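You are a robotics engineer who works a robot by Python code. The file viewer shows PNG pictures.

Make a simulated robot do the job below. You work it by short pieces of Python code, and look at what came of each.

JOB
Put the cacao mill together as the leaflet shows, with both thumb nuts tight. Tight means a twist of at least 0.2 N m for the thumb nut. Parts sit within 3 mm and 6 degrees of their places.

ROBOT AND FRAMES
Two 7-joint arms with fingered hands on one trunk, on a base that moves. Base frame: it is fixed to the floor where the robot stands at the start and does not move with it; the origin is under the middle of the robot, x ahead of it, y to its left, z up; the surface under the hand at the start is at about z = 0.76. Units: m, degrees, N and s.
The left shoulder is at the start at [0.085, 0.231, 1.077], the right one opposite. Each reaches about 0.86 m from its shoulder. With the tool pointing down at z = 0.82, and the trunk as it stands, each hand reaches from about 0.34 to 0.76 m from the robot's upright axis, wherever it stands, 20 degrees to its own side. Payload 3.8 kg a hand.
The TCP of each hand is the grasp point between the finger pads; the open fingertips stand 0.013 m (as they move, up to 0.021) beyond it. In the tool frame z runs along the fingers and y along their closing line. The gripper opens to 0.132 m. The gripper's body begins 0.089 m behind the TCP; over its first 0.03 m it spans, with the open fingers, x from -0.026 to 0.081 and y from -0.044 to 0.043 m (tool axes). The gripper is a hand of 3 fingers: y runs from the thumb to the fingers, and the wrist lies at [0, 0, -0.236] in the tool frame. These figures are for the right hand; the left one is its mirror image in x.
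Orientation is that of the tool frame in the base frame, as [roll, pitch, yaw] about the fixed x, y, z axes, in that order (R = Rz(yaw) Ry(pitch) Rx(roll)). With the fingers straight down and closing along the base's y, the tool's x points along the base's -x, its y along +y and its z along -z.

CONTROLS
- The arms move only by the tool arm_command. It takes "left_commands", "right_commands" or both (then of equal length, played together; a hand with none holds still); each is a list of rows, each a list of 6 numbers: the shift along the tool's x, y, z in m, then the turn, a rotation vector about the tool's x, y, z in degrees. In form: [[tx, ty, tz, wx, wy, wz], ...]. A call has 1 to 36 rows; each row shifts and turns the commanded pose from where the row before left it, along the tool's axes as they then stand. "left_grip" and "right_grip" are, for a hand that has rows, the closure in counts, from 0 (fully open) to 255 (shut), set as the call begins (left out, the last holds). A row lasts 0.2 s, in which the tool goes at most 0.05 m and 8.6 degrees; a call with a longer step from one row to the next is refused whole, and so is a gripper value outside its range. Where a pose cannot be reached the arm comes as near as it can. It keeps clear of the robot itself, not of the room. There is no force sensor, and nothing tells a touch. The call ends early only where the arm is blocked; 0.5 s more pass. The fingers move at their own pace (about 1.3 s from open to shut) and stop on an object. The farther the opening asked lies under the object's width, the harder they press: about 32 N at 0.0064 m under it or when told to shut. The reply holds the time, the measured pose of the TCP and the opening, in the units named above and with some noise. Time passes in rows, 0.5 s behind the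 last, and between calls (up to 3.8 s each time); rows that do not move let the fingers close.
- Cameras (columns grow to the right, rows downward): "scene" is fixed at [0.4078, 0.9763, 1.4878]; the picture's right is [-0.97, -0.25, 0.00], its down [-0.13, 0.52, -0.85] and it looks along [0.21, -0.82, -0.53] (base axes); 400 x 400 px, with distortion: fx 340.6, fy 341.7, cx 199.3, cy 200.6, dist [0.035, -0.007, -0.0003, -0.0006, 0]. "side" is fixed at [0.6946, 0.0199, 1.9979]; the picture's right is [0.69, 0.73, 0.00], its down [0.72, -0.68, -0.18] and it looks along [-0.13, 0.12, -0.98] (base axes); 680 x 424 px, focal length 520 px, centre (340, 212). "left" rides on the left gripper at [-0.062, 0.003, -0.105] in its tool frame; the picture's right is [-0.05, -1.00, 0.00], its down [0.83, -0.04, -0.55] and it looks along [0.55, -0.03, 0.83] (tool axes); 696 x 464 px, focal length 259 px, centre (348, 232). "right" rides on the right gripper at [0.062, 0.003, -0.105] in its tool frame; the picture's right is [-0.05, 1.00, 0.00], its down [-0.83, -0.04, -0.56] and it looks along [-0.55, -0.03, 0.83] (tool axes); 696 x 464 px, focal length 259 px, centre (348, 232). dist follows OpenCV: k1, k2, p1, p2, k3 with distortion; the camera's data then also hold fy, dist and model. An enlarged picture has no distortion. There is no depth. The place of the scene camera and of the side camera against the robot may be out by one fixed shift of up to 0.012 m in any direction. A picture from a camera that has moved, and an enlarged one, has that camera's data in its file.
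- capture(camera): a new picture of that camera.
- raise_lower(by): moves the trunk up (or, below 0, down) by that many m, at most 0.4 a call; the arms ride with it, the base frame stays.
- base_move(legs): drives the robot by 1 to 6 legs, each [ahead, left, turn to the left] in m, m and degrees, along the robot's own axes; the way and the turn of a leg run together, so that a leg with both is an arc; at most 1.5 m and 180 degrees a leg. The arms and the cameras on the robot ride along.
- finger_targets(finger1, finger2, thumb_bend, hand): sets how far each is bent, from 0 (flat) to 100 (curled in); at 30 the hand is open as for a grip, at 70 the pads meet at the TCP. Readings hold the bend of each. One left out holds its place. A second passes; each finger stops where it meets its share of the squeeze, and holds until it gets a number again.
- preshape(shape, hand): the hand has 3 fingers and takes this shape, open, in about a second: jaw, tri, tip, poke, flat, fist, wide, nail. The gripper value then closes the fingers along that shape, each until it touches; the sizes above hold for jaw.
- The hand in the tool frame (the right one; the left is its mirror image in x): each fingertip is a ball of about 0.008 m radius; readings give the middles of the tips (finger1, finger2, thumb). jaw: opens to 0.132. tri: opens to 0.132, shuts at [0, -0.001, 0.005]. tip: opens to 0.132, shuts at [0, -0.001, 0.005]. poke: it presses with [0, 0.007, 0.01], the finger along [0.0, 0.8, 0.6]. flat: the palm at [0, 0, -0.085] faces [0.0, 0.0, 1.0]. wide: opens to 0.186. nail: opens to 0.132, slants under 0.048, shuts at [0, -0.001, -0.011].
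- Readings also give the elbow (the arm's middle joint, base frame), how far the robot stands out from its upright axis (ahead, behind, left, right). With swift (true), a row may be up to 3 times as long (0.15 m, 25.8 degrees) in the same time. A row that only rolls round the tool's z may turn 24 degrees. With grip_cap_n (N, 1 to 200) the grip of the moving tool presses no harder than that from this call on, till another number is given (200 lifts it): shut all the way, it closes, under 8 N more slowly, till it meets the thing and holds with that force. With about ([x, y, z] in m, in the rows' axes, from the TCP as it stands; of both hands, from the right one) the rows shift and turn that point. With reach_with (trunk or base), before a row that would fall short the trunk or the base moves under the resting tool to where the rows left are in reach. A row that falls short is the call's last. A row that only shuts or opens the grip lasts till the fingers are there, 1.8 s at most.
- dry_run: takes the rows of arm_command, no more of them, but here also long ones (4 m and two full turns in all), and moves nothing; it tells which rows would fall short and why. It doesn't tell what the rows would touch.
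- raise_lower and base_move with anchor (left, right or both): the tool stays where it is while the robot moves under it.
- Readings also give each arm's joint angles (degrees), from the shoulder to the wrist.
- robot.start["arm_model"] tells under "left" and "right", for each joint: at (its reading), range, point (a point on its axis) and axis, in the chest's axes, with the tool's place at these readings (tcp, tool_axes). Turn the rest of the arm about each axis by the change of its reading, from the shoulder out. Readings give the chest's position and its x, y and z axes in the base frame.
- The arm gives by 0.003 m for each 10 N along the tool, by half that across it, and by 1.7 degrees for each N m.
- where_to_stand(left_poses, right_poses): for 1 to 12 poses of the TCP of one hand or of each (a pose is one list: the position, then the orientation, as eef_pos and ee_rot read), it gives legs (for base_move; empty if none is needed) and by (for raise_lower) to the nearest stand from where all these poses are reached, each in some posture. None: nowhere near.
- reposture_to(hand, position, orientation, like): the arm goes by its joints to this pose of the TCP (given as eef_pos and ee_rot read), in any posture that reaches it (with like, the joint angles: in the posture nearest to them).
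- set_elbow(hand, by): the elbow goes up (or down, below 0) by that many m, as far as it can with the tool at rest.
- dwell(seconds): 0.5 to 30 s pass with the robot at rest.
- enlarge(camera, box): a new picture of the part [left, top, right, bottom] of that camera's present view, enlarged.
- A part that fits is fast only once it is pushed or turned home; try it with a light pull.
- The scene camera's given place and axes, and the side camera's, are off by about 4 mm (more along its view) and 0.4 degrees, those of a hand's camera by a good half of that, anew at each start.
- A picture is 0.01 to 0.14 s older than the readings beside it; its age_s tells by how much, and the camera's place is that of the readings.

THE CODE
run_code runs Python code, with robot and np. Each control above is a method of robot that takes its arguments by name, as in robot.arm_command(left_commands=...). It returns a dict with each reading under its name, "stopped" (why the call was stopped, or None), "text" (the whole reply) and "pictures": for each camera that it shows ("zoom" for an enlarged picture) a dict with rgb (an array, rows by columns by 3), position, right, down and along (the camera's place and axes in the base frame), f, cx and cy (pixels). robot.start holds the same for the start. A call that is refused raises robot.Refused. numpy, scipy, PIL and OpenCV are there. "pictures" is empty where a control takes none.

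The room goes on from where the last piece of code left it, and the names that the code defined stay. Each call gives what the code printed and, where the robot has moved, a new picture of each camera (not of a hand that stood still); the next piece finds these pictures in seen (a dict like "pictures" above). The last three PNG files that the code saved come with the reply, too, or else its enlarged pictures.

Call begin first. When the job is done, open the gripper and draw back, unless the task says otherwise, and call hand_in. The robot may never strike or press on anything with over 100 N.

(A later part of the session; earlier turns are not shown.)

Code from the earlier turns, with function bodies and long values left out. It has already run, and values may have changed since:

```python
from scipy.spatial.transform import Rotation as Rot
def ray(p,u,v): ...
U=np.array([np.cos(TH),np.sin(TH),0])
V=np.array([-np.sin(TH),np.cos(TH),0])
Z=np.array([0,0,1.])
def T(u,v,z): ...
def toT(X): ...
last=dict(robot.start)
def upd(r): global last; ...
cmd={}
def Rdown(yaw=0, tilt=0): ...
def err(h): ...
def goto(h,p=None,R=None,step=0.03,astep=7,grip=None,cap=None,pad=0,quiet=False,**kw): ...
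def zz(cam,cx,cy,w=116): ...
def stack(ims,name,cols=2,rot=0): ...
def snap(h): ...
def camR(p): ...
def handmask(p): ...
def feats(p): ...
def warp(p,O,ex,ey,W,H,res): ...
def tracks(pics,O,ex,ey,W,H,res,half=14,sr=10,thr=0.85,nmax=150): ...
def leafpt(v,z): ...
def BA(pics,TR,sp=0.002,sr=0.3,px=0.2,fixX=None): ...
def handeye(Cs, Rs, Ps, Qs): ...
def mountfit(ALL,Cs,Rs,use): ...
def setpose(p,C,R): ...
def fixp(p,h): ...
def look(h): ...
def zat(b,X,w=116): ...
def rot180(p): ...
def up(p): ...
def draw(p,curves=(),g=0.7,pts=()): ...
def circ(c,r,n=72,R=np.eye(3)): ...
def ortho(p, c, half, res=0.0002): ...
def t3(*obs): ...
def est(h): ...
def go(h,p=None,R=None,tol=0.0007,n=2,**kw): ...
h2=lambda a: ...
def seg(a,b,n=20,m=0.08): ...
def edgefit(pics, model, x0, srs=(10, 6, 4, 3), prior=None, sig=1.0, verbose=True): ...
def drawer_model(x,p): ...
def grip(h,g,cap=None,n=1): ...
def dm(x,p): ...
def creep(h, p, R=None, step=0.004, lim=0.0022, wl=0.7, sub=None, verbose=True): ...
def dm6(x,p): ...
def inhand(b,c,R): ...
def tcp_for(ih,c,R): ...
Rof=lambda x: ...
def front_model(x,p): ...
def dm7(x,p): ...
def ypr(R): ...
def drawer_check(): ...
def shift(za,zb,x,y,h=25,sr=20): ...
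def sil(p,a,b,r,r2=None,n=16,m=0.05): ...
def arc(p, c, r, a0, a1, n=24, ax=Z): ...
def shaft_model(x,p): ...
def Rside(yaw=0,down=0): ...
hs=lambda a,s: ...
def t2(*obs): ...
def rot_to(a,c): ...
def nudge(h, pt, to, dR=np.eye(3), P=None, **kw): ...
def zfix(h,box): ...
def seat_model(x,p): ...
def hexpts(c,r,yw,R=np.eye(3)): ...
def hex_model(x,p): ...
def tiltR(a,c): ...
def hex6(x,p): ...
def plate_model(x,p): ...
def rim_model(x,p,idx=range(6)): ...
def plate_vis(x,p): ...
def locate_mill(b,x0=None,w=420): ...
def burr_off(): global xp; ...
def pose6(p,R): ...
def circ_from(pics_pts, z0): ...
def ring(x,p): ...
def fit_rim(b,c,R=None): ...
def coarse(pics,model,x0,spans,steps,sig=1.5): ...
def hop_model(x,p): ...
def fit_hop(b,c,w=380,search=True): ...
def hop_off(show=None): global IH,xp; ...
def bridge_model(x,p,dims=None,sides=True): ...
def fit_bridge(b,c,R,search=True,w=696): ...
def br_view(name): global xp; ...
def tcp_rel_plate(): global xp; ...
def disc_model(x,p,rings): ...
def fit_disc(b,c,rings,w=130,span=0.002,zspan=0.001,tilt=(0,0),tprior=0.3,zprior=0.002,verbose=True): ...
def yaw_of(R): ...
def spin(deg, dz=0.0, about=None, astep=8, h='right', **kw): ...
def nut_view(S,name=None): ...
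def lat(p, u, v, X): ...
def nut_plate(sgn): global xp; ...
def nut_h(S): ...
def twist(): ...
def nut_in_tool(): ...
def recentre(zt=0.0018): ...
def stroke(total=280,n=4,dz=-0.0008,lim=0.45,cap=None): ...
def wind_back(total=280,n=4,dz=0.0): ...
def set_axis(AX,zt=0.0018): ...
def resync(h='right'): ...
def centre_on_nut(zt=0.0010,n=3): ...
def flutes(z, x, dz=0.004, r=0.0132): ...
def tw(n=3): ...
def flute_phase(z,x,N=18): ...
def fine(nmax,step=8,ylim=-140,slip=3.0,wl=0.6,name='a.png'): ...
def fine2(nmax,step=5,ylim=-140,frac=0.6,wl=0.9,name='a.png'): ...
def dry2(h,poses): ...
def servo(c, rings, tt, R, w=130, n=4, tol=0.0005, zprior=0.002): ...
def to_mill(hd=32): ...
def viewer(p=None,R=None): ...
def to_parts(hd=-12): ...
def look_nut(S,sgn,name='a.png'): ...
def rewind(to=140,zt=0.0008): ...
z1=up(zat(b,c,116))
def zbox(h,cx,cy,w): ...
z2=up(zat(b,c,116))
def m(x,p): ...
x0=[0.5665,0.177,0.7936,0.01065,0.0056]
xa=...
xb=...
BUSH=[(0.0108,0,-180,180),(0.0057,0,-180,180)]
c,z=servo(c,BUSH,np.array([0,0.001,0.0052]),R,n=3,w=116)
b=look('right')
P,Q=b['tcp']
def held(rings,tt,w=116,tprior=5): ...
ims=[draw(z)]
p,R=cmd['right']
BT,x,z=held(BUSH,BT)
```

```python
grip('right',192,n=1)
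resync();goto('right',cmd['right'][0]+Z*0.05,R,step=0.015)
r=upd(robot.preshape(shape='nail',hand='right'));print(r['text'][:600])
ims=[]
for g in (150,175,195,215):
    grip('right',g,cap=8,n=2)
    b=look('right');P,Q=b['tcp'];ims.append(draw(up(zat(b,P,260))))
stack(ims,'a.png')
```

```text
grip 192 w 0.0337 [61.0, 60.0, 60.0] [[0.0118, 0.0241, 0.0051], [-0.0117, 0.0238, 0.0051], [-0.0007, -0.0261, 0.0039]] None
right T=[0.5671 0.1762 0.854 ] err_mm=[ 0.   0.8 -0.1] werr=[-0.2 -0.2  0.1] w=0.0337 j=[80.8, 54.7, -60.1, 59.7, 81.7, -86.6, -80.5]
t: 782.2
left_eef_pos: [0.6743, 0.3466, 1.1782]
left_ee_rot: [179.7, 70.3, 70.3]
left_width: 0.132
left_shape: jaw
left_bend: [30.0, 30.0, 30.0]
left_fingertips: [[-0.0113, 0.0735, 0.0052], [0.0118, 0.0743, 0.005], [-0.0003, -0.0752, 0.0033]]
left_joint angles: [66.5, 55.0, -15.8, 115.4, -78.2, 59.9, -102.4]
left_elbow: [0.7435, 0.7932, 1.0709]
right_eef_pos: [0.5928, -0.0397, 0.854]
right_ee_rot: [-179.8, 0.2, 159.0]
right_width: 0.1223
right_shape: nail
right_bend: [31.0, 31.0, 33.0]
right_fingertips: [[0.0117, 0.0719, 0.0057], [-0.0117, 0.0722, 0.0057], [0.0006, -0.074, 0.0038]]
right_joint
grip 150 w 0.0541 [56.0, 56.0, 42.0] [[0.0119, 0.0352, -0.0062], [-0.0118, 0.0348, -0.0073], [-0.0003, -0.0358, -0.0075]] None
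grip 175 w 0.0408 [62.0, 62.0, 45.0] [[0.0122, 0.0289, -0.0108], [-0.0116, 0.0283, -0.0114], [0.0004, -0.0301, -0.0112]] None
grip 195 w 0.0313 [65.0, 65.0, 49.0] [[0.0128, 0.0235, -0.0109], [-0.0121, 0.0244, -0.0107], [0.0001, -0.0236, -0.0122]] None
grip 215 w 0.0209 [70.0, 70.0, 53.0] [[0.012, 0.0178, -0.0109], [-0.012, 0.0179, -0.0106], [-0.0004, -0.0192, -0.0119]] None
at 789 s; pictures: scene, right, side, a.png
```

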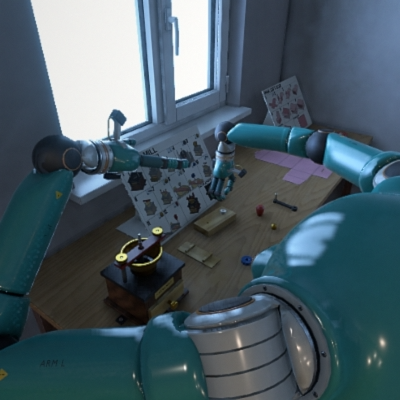

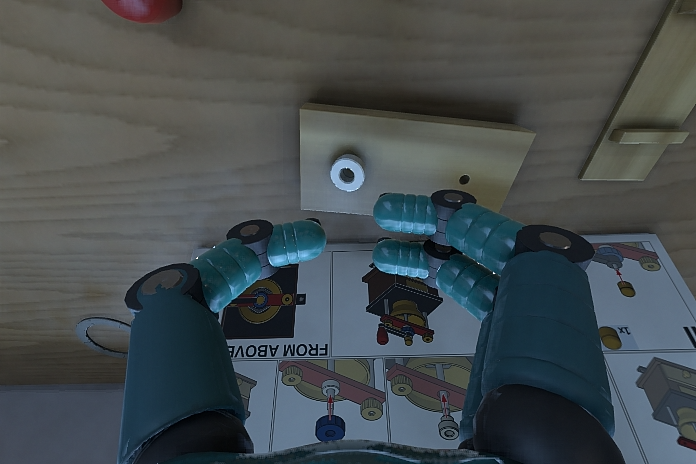

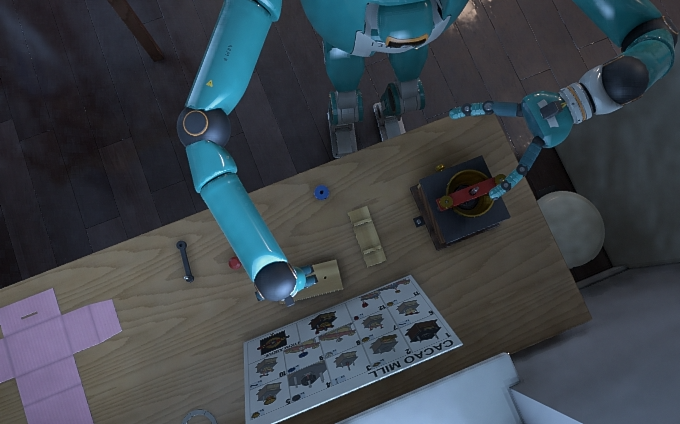

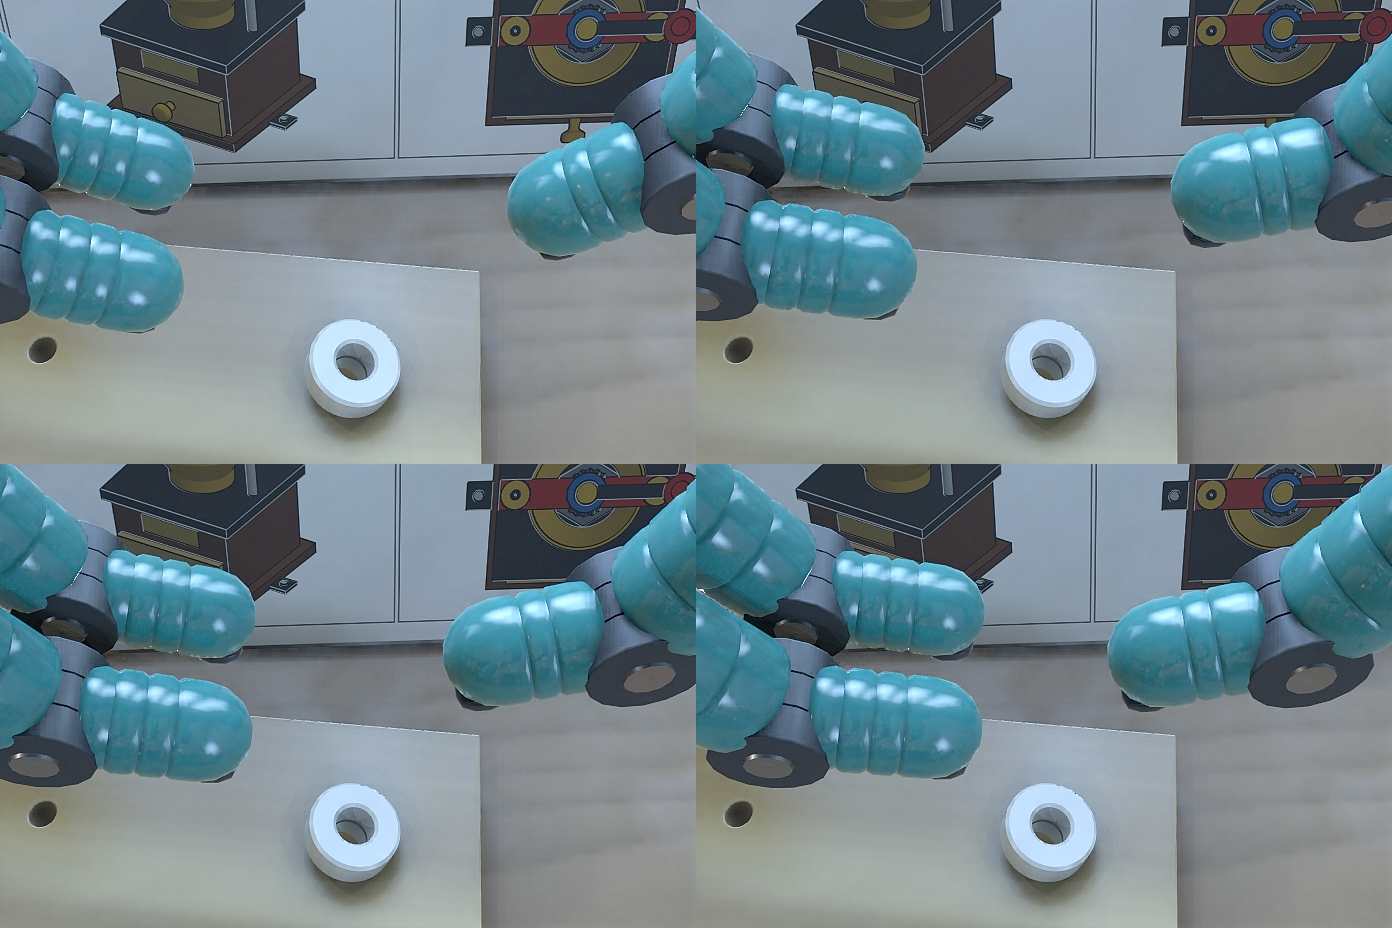

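```python
grip('right',188,cap=8,n=2)
c=T(0.5665,0.1767,0.7936)
goto('right',c-R@np.array([0,0.001,0.02]),R,step=0.015,pad=1)
c,z=servo(c,BUSH,np.array([0.0,0.001,0.0]),R,n=3,w=116)
resync();cmd['right']=(cmd['right'][0],R)
for i in range(12):
    p,_=cmd['right'];goto('right',p-Z*0.001,R,pad=1,quiet=True)
    b=look('right');P,Q=b['tcp'];x,z=fit_disc(b,c,BUSH,w=116,verbose=False);t=Q.T@(T(*x[:3])-P);print(i,np.round(t*1e3,2),np.round(toT(P-cmd['right'][0])*1e3,1))
    if t[2]+0.001*(i+1)>0.0018+ (t0 if i else t[2]+0.001): break
    if i==0:t0=t[2]+0.001
stack([draw(up(zat(look('right'),c,170))),draw(zat(look('left'),c,60))],'a.png')
```

```text
grip 188 w 0.0328 [64.0, 64.0, 46.0] [[0.0113, 0.0248, -0.0107], [-0.0115, 0.0254, -0.011], [0.0, -0.0271, -0.0117]] None
right T=[0.5664 0.1757 0.8148] err_mm=[-0.1 -0.   1.2] werr=[-0.2 -0.1  0.1] w=0.0328 j=[77.9, 52.3, -60.5, 57.1, 80.1, -82.9, -81.6]
in tool [ 0.04 -1.07 18.73] [0.5671 0.1744 0.7961 0.1119 6.7702]
in tool [-0.54  0.36  0.44] [0.5665 0.1738 0.7952 0.0172 3.0873]
in tool [-0.75  2.06 -0.69] [0.5669 0.1747 0.7951 0.0726 3.5649]
0 [-0.26  1.2  -1.53] [ 1.5  0.6 -0.2]
1 [ 0.09  1.36 -2.55] [0.9 0.8 0.4]
2 [-0.01  1.26 -3.56] [0.1 0.7 0.4]
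3 [ 0.64  2.3  -5.09] [ 2.2 -0.5 -1.3]
4 [ 1.03  0.8  -5.8 ] [ 2.   1.5 -0.3]
5 [ 0.4   2.33 -6.66] [1.3 0.5 0.3]
6 [ 0.52  2.1  -7.72] [ 1.5 -0.4  0.5]
7 [ 0.67  2.2  -9.1 ] [ 1.1 -0.4 -0.4]
8 [ 0.03  1.29 -9.21] [-0.1  0.9 -0.1]
9 [ -0.14   1.6  -10.27] [0.7 0.9 0.3]
10 [ 0.47  3.91 -9.8 ] [0.8 0.3 0.4]
11 [  0.5    3.73 -10.23] [0.9 0.5 0.9]
at 798 s; pictures: scene, right, side, a.png
```

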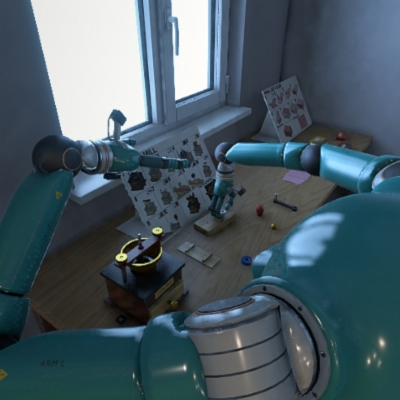

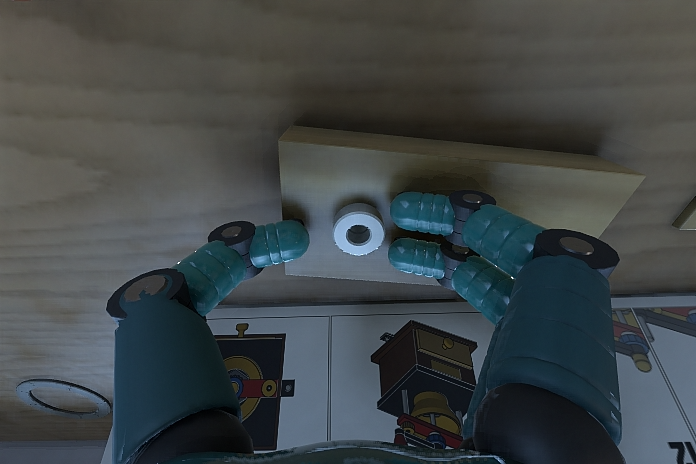

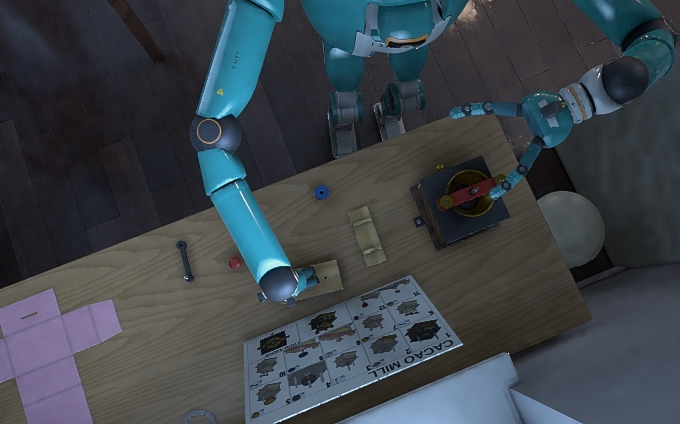

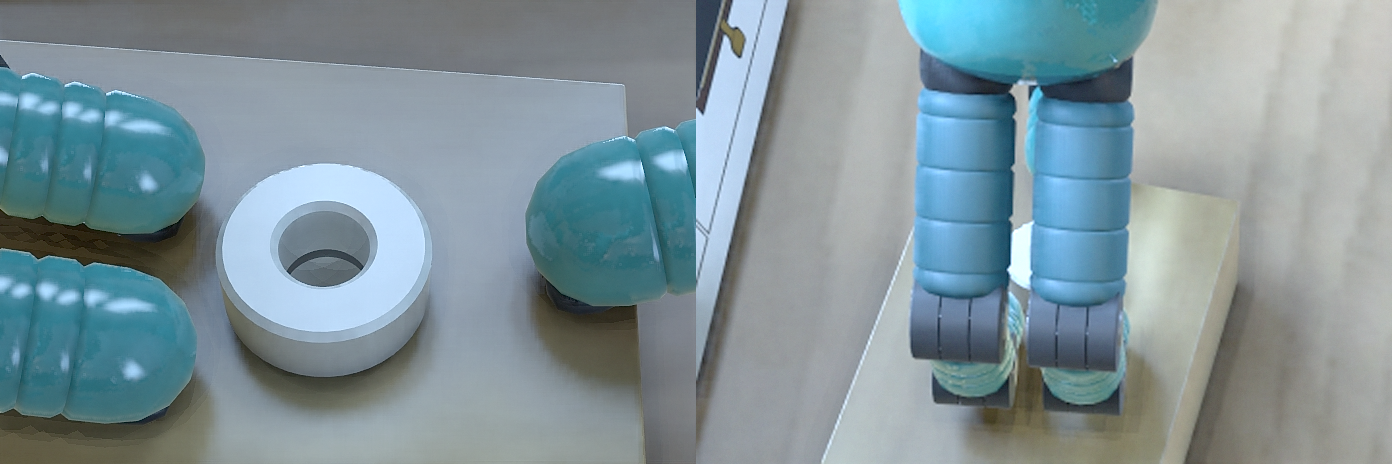

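```python
BT,x,z=held(BUSH,np.array([0.0005,0.0037,-0.0102]))
p,_=cmd['right'];goto('right',p+Z*0.0015,R,quiet=True)
goto('right',cmd['right'][0]+R@np.array([BT[0],BT[1]-0.001,0]),R,quiet=True,pad=1)
goto('right',cmd['right'][0]-Z*0.0025,R,quiet=True,pad=1)
BT,x,z=held(BUSH,np.array([0.0,0.001,-0.0102]));ims=[draw(z)]
grip('right',255,cap=5,n=4)
BT,x,z=held(BUSH,BT);ims.append(draw(z))
goto('right',cmd['right'][0]+Z*0.004,R,quiet=True,pad=1)
BT,x,z=held(BUSH,BT);ims.append(draw(z))
stack(ims,'a.png')
```

```text
in tool [  0.4   3.7 -10.1] [ 0.5665  0.1768  0.7934 -0.3385 -0.0228] lag [0.9 0.5 0.9] wid 0.0329
in tool [ -0.3   1.7 -10.6] [ 0.5671  0.1774  0.7942 -0.3331  0.0185] lag [1.2 0.4 2.1] wid 0.035
grip 255 w 0.0161 [72.0, 72.0, 53.0] [[0.0125, 0.0151, -0.0118], [-0.012, 0.0142, -0.0126], [0.0002, -0.0179, -0.0131]] None
in tool [  0.7   0.2 -11.8] [ 0.5667  0.1756  0.7946 -0.2414  2.5513] lag [1.8 0.1 1.3] wid 0.0161
in tool [  0.9   0.1 -11.1] [ 0.5642  0.1751  0.7968 -0.6833  3.4004] lag [-0.5 -0.4  0.2] wid 0.0141
at 802 s; pictures: scene, right, side, a.png
```

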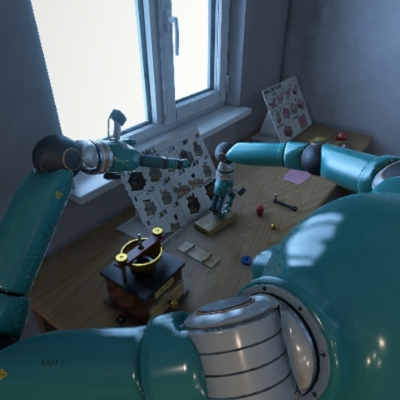

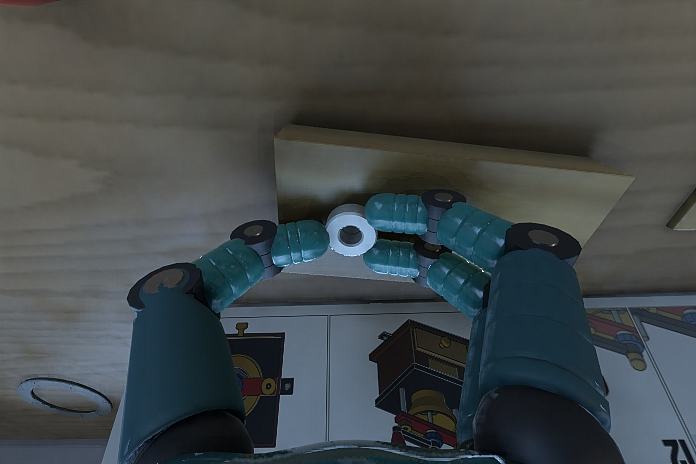

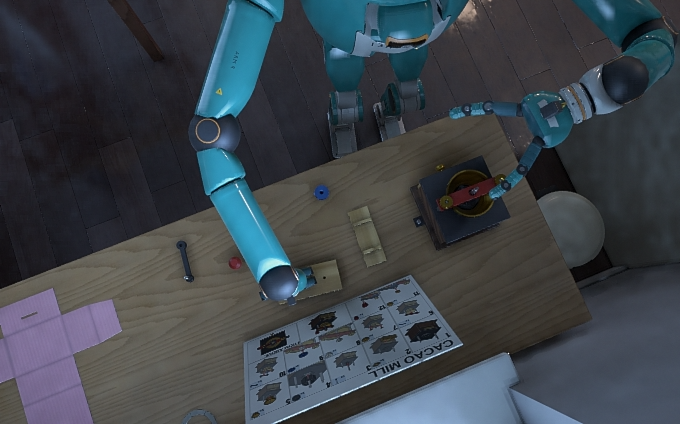

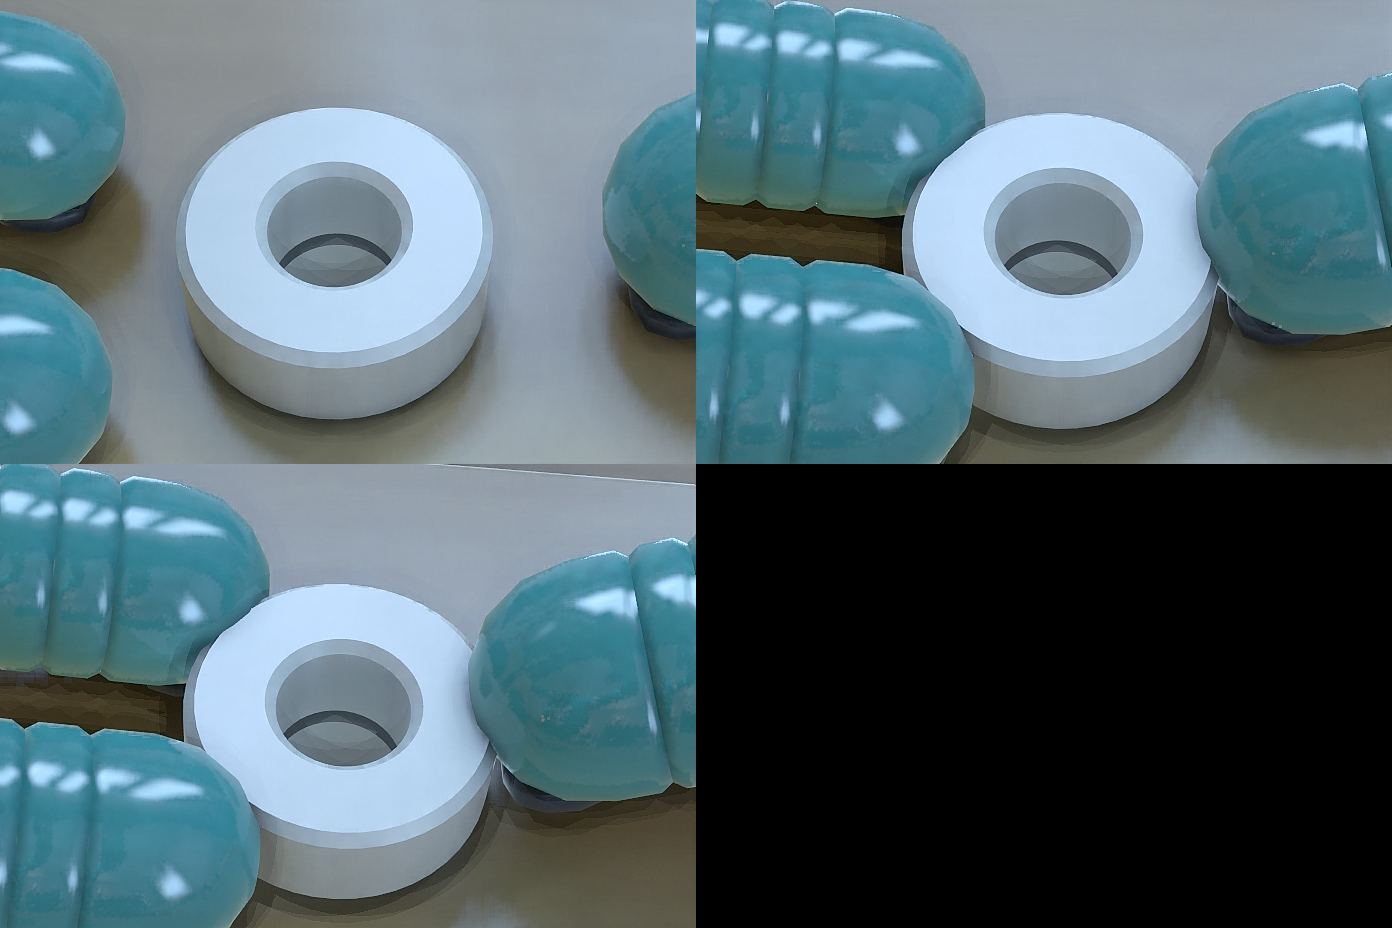

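```python
for i in range(3):
    upd(robot.dwell(seconds=3));BT,x,z=held(BUSH,BT)
print(last['right_fingertips'])
stack([draw(z)],'a.png',cols=1)
```

```text
in tool [  0.9   0.1 -11.1] [ 0.5644  0.1751  0.7968 -0.6319  3.433 ] lag [-0.3 -0.3  0.2] wid 0.014
in tool [  0.9   0.1 -11.1] [ 0.5644  0.1751  0.7967 -0.603   3.3553] lag [-0.3 -0.4  0.2] wid 0.014
in tool [  0.9  -0.6 -10.5] [ 0.5644  0.1744  0.7961 -0.7898  7.7709] lag [-0.3 -0.4  0.2] wid 0.0136
[[0.012, 0.0144, -0.011], [-0.0126, 0.0127, -0.011], [0.0002, -0.0185, -0.0123]]
at 811 s; pictures: scene, side, a.png
```

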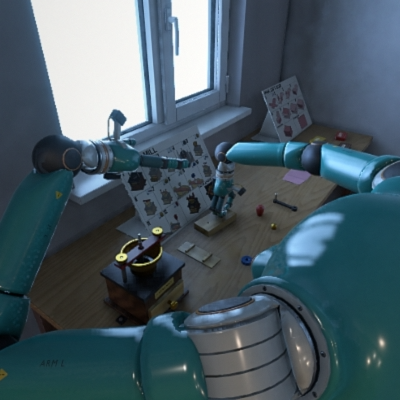

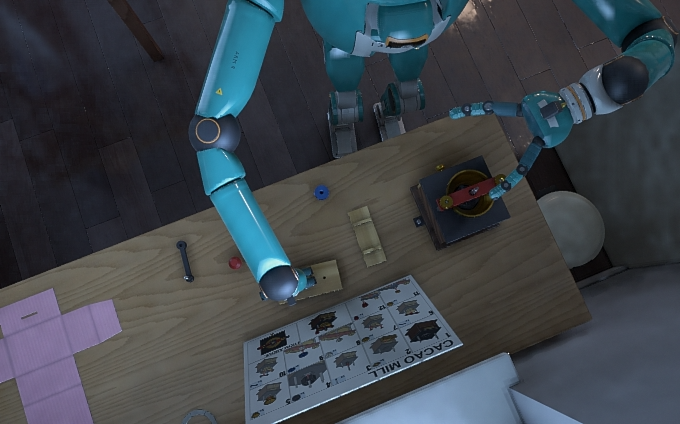

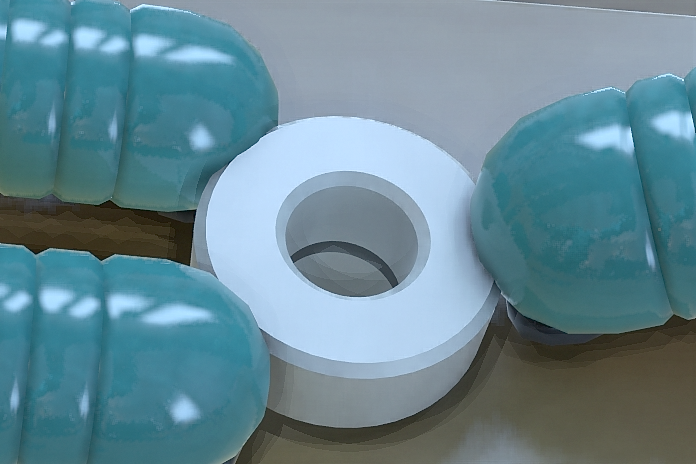

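```python
goto('right',cmd['right'][0]-Z*0.0025+U*0.001,R,quiet=True,pad=1)
grip('right',190,cap=8,n=2)
BT,x,z=held(BUSH,np.array([0,0.001,-0.0102]))
resync();goto('right',cmd['right'][0]+Z*0.06,R,step=0.015)
b=look('right');x,z=fit_disc(b,T(0.5665,0.1767,0.7936),BUSH,w=116,tprior=5);ims=[draw(z)]
l=look('left');print(toT(l['position']),toT(l['along']))
print(dry2('right',[(T(0.5,0.25,1.0),Rdown(45,0)),(T(0.47,0.36,1.12),Rdown(90,0))])[:300])
stack(ims,'a.png',cols=1)
```

```text
grip 190 w 0.0358 [65.0, 65.0, 49.0] [[0.012, 0.0255, -0.0109], [-0.012, 0.0237, -0.0113], [0.0004, -0.0259, -0.013]] None
in tool [  1.3  -0.1 -10.5] [ 0.5655  0.1756  0.7935 -0.373  -0.1596] lag [0.2 0.4 0.2] wid 0.0358
right T=[0.5667 0.175  0.8413] err_mm=[-0.2 -0.7 -1.8] werr=[ 0.2 -0.   0. ] w=0.0334 j=[80.3, 54.1, -60.6, 58.6, 82.0, -85.4, -81.3]
fit [0.5659 0.175  0.7928 0.0473 0.0517] med px 0.19 inl 0.99
[0.5051 0.6442 1.2708] [-0.0129 -0.5945 -0.804 ]
every row is in reach
right fingertips at the last pose, as now bent (base frame): [[0.54, 0.164, 1.131], [0.549, 0.186, 1.131], [0.592, 0.157, 1.132]]
at 815 s; pictures: scene, right, side, a.png
```

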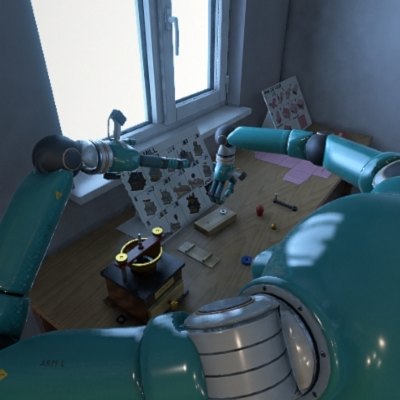

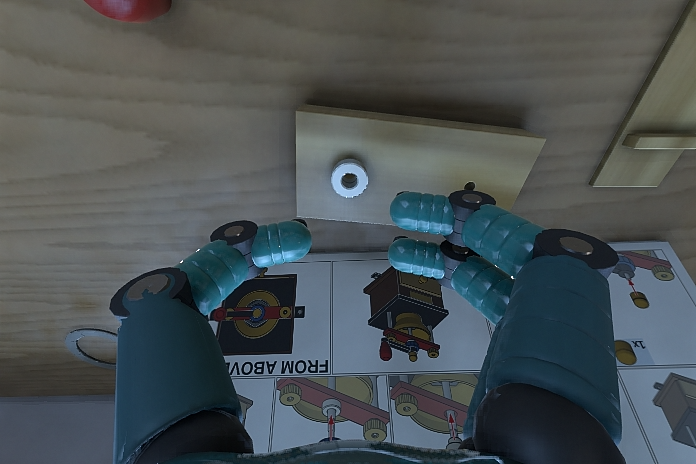

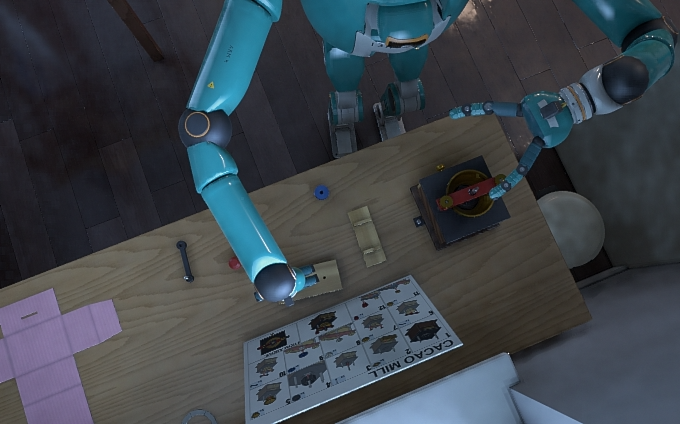

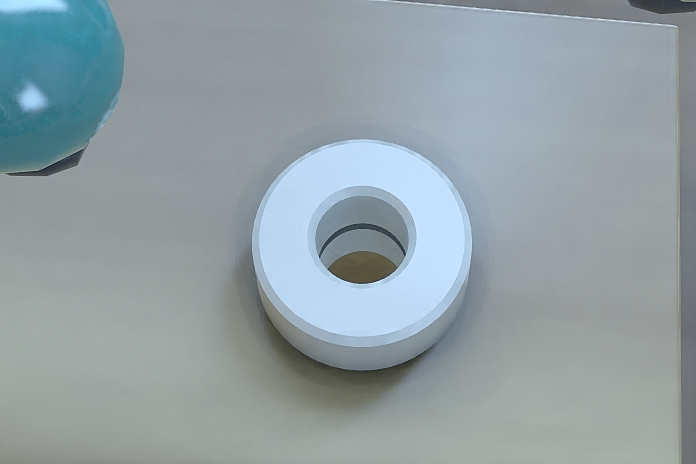

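```python
print(dry2('right',[(T(0.5,0.25,1.0),Rdown(45,0)),(T(0.49,0.38,1.11),Rdown(85,30))])[:300])
goto('right',T(0.5,0.25,1.0),Rdown(45,0),quiet=True);goto('right',T(0.49,0.38,1.11),Rdown(85,30),pad=1)
ims=[]
for sh in ('nail','tip','tri','jaw'):
    if sh!='nail': upd(robot.preshape(shape=sh,hand='right'))
    grip('right',220,cap=8,n=2)
    P,Q=est('right');l=look('left');z=zat(l,P+Q@np.array([0,0,-0.011 if sh=='nail' else 0]),80)
    ims.append(draw(z))
d=P-l['position'];print(Q.T@d/np.linalg.norm(d),np.linalg.norm(d))
stack(ims,'a.png')
```

```text
every row is in reach
right fingertips at the last pose, as now bent (base frame): [[0.564, 0.174, 1.113], [0.573, 0.193, 1.125], [0.614, 0.161, 1.12]]
right T=[0.4912 0.3807 1.1107] err_mm=[1.2 0.7 0.7] werr=[ 0.4 -0.1  0. ] w=0.0334 j=[89.2, 63.9, -39.4, 90.5, 114.0, -95.8, -133.2]
grip 220 w 0.0176 [70.0, 70.0, 54.0] [[0.0119, 0.0177, -0.0101], [-0.0117, 0.0167, -0.01], [0.0001, -0.0178, -0.0117]] None
grip 220 w 0.0186 [65.0, 65.0, 64.0] [[0.0115, 0.0172, 0.0062], [-0.0124, 0.0169, 0.0045], [-0.0002, -0.0183, 0.0046]] None
grip 220 w 0.0183 [65.0, 65.0, 65.0] [[0.0126, 0.0172, 0.0051], [-0.0124, 0.0172, 0.0047], [0.0002, -0.0182, 0.0036]] None
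grip 220 w 0.0189 [65.0, 65.0, 64.0] [[0.0113, 0.0164, 0.0053], [-0.0122, 0.0166, 0.0051], [0.0002, -0.0176, 0.0038]] None
[ 0.9993 -0.0323  0.0171] 0.3091421578739687
at 832 s; pictures: scene, right, side, a.png
```

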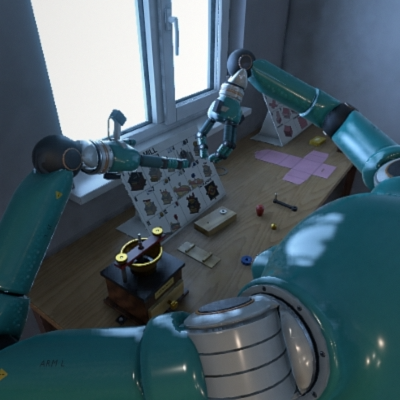

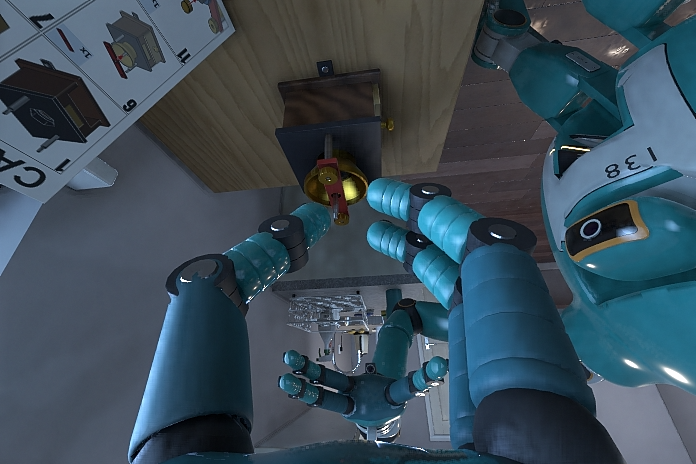

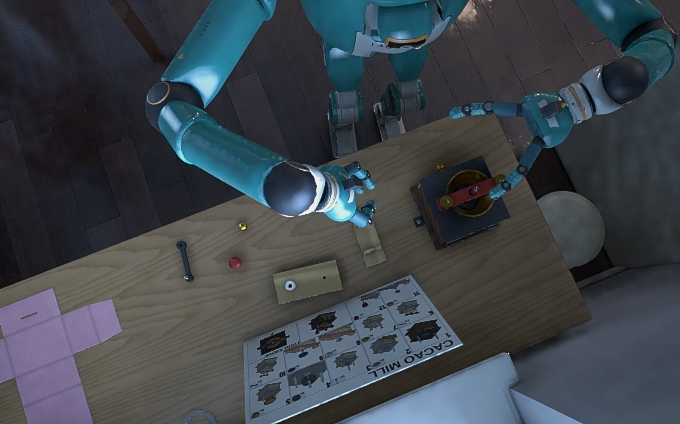

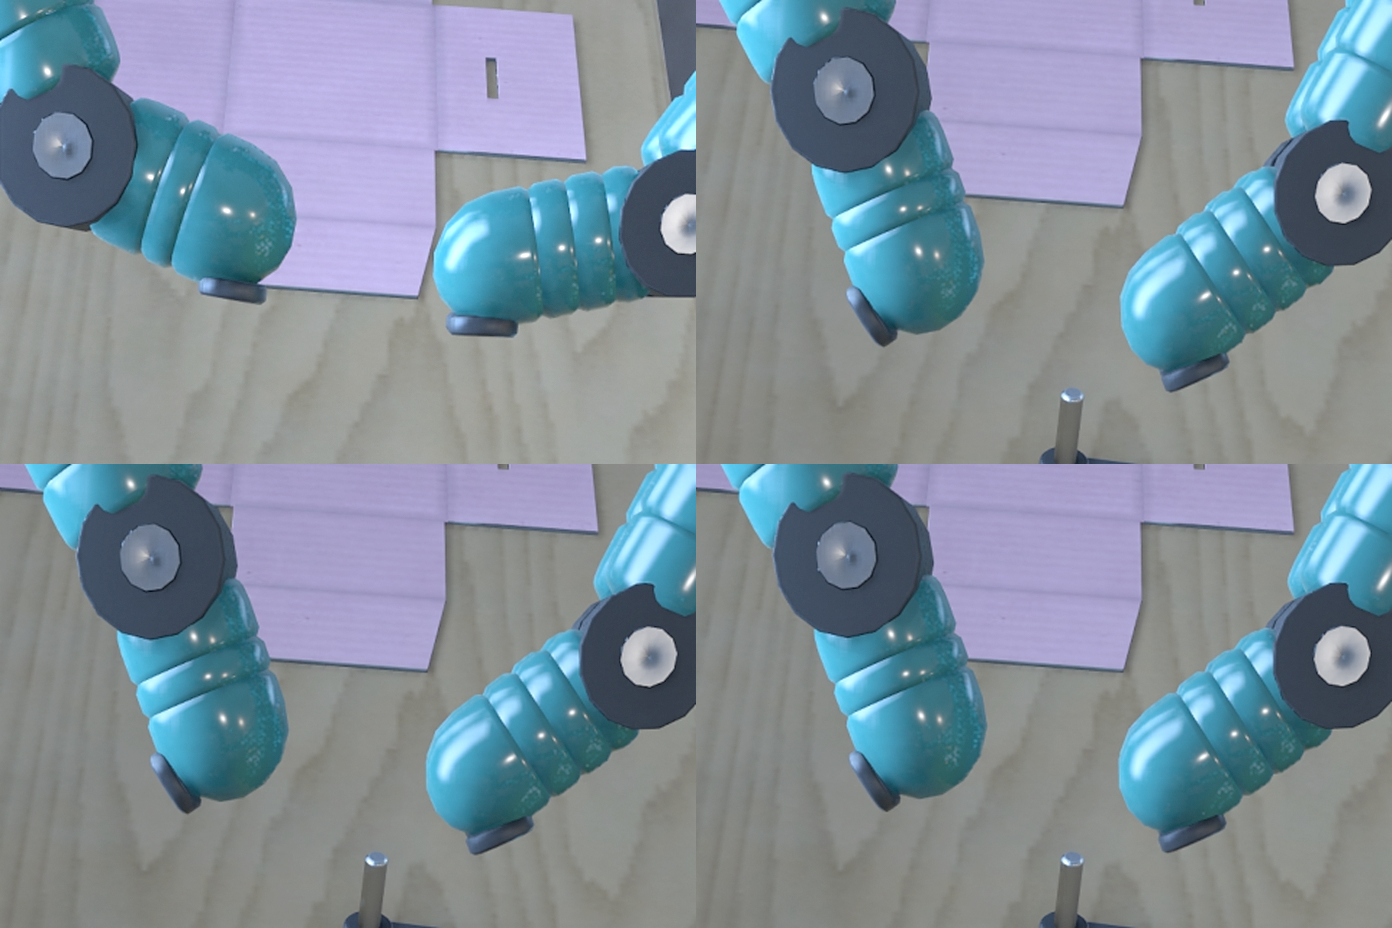

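```python
def on_x(z,u,v,x0):
    o,d=ray(z,u,v);o=Q.T@(o-P);d=Q.T@d;s=(x0-o[0])/d[0];return np.round((o+s*d)*1e3,1)
for nm,(u,v,x0) in dict(thumb_nail=(885,811,0),thumb_ball_bottom=(925,799,0),thumb_front=(986,725,0),f_nail=(1173,853,-0.012),f_front=(1119,775,-0.012)).items():
    print(nm,on_x(z,u-696,v-464,x0))
goto('right',T(0.5,0.25,1.0),Rdown(45,0),quiet=True,grip=192);goto('right',T(0.55,0.18,0.90),Rdown(0,0))
```

```text
thumb_nail [  0.  -19.2  15.4]
thumb_ball_bottom [  0.  -14.2  13.4]
thumb_front [ 0.  -7.4  3.6]
f_nail [-12.   18.2  15.4]
f_front [-12.   10.3   7.1]
right T=[0.5509 0.18   0.8994] err_mm=[ 0.9  0.  -0.6] werr=[ 0.1 -0.  -0.3] w=0.0332 j=[83.0, 60.1, -59.4, 67.9, 84.7, -90.8, -76.4]
at 836 s; pictures: scene, right, side
```

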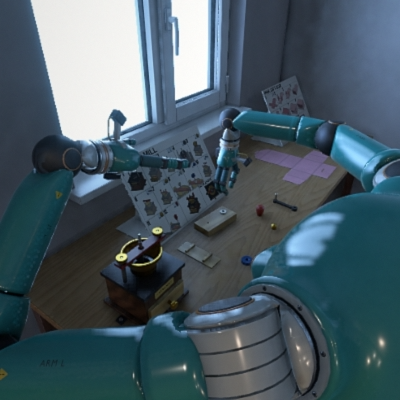

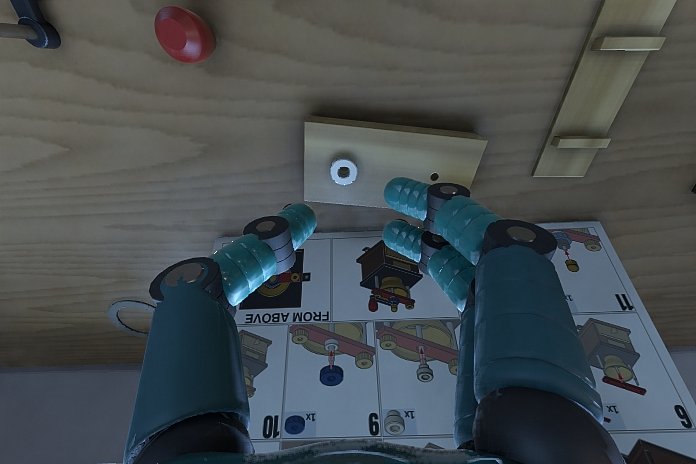

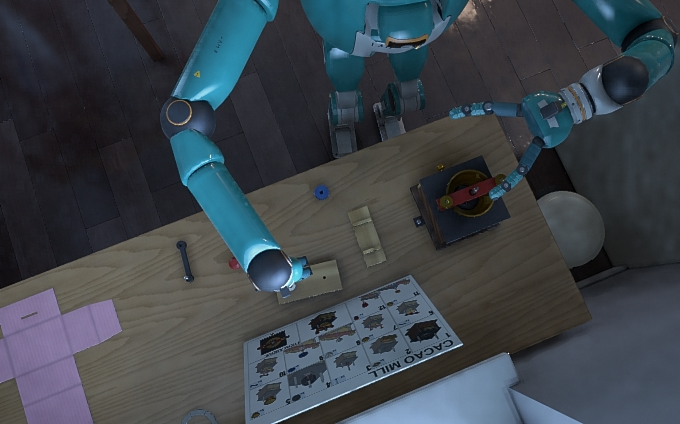

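```python
R=Rdown(0,0)
upd(robot.preshape(shape='nail',hand='right'));grip('right',190,cap=8,n=2)
c=T(0.5657,0.1753,0.7934)
go('right',c-R@np.array([0,0.0,0.012]),R,step=0.02,n=1)
c,z=servo(c,BUSH,np.array([0.0,0.0,-0.004]),R,n=3,w=116)
c,z=servo(c,BUSH,np.array([0.0,0.0,-0.009]),R,n=2,w=116)
resync();cmd['right']=(cmd['right'][0],R)
BT,x,z=held(BUSH,np.array([0,0,-0.009]))
goto('right',cmd['right'][0]-Z*(BT[2]+0.0125),R,quiet=True,pad=1)
BT,x,z=held(BUSH,np.array([0,0,-0.0105]));print(last['right_fingertips'])
stack([draw(up(zat(look('right'),c,170)))],'a.png',cols=1)
```

```text
grip 190 w 0.0339 [65.0, 65.0, 49.0] [[0.0121, 0.0246, -0.0103], [-0.0123, 0.0245, -0.0112], [0.001, -0.0253, -0.0126]] None
right at [0.5656 0.1751 0.8057] e=[-0.1 -0.2  0.3] w=[ 0.21 -0.12 -0.07] wid=0.0339 j=[78.0, 52.0, -62.9, 56.0, 81.8, -80.9, -82.1]
in tool [-0.25  0.09 11.17] [ 0.5659  0.1752  0.7945 -0.1634  0.0466]
in tool [ 0.32 -0.75 -4.33] [ 0.5657  0.1753  0.7933 -0.2939  0.0251]
in tool [ 0.98 -0.07 -3.34] [ 0.5661  0.1761  0.7942 -0.2483 -0.0288]
in tool [ 0.98 -0.07 -3.35] [ 0.5661  0.1761  0.7942 -0.1037 -0.0285]
in tool [-0.64  0.27 -9.02] [ 0.5657  0.1752  0.794  -0.2593 -0.0327]
in tool [-0.6  0.3 -9. ] [ 0.5657  0.1752  0.794  -0.4019 -0.1173] lag [0. 0. 0.] wid 0.0339
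in tool [ -0.3  -0.3 -10.6] [ 0.5655  0.175   0.7936 -0.2843 -0.0489] lag [0.1 0.5 1.5] wid 0.0337
[[0.0111, 0.0243, -0.0107], [-0.0125, 0.0257, -0.0113], [0.001, -0.0253, -0.0126]]
at 843 s; pictures: scene, right, side, a.png
```

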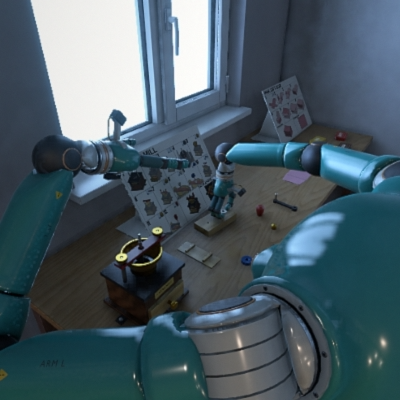

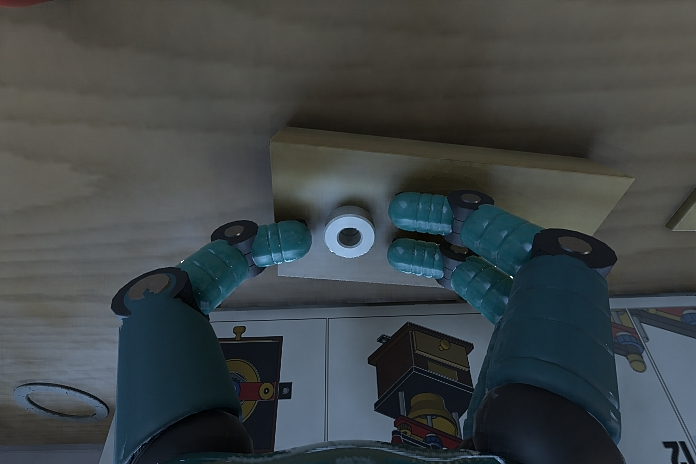

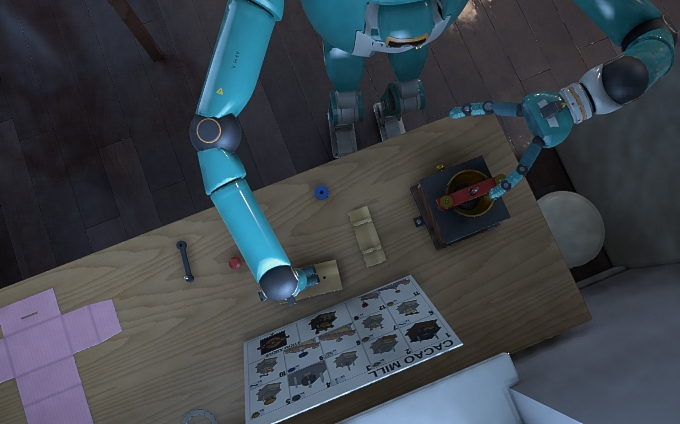

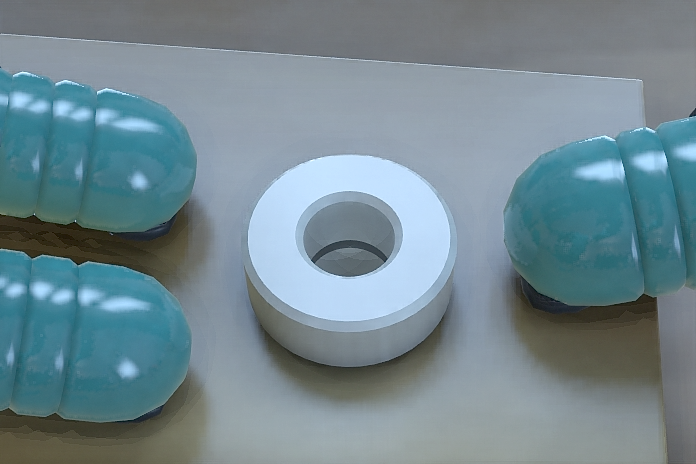

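```python
R2=R@Rot.from_rotvec([-1.5,0,0],degrees=True).as_matrix()
goto('right',cmd['right'][0]-Z*0.0005,R2,quiet=True,pad=1)
BT,x,z=held(BUSH,BT)
grip('right',255,cap=5,n=3)
BT,x,z=held(BUSH,BT);ims=[draw(z)]
goto('right',cmd['right'][0]+Z*0.014,R2,step=0.005,quiet=True)
BT,x,z=held(BUSH,BT);ims.append(draw(z))
if x[2]>0.803 and abs(x[4])<9 and abs(x[3])<9 and BT[2]<-0.009:
    goto('right',cmd['right'][0]+V*0.025,R2,step=0.009,quiet=True)
    goto('right',cmd['right'][0]-Z*(x[2]-0.8005),R2,step=0.003,quiet=True)
    BT,x,z=held(BUSH,BT);ims.append(draw(z))
ims.append(draw(zat(look('left'),T(*x[:3]),60)))
stack(ims,'a.png')
```

```text
in tool [ -0.2   0.1 -10.4] [ 0.5654  0.1749  0.7936 -0.4143  0.0172] lag [0.2 0.2 2.2] wid 0.0338
grip 255 w 0.0144 [72.0, 72.0, 54.0] [[0.012, 0.0139, -0.0094], [-0.012, 0.0131, -0.0102], [-0.0001, -0.0189, -0.0121]] None
in tool [  0.3  -0.6 -10.3] [ 0.5652  0.1744  0.7945 -0.0934  0.735 ] lag [0.5 0.3 3.3] wid 0.0144
in tool [  0.3  -0.7 -10.4] [ 0.5649  0.1736  0.8048 -0.7979  2.4954] lag [ 0.2 -0.3 -0.6] wid 0.0131
in tool [  0.4  -0.5 -11. ] [ 0.5656  0.1992  0.8026 -0.1764  0.0025] lag [1.  0.1 0.9] wid 0.0131
at 849 s; pictures: scene, right, side, a.png
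```

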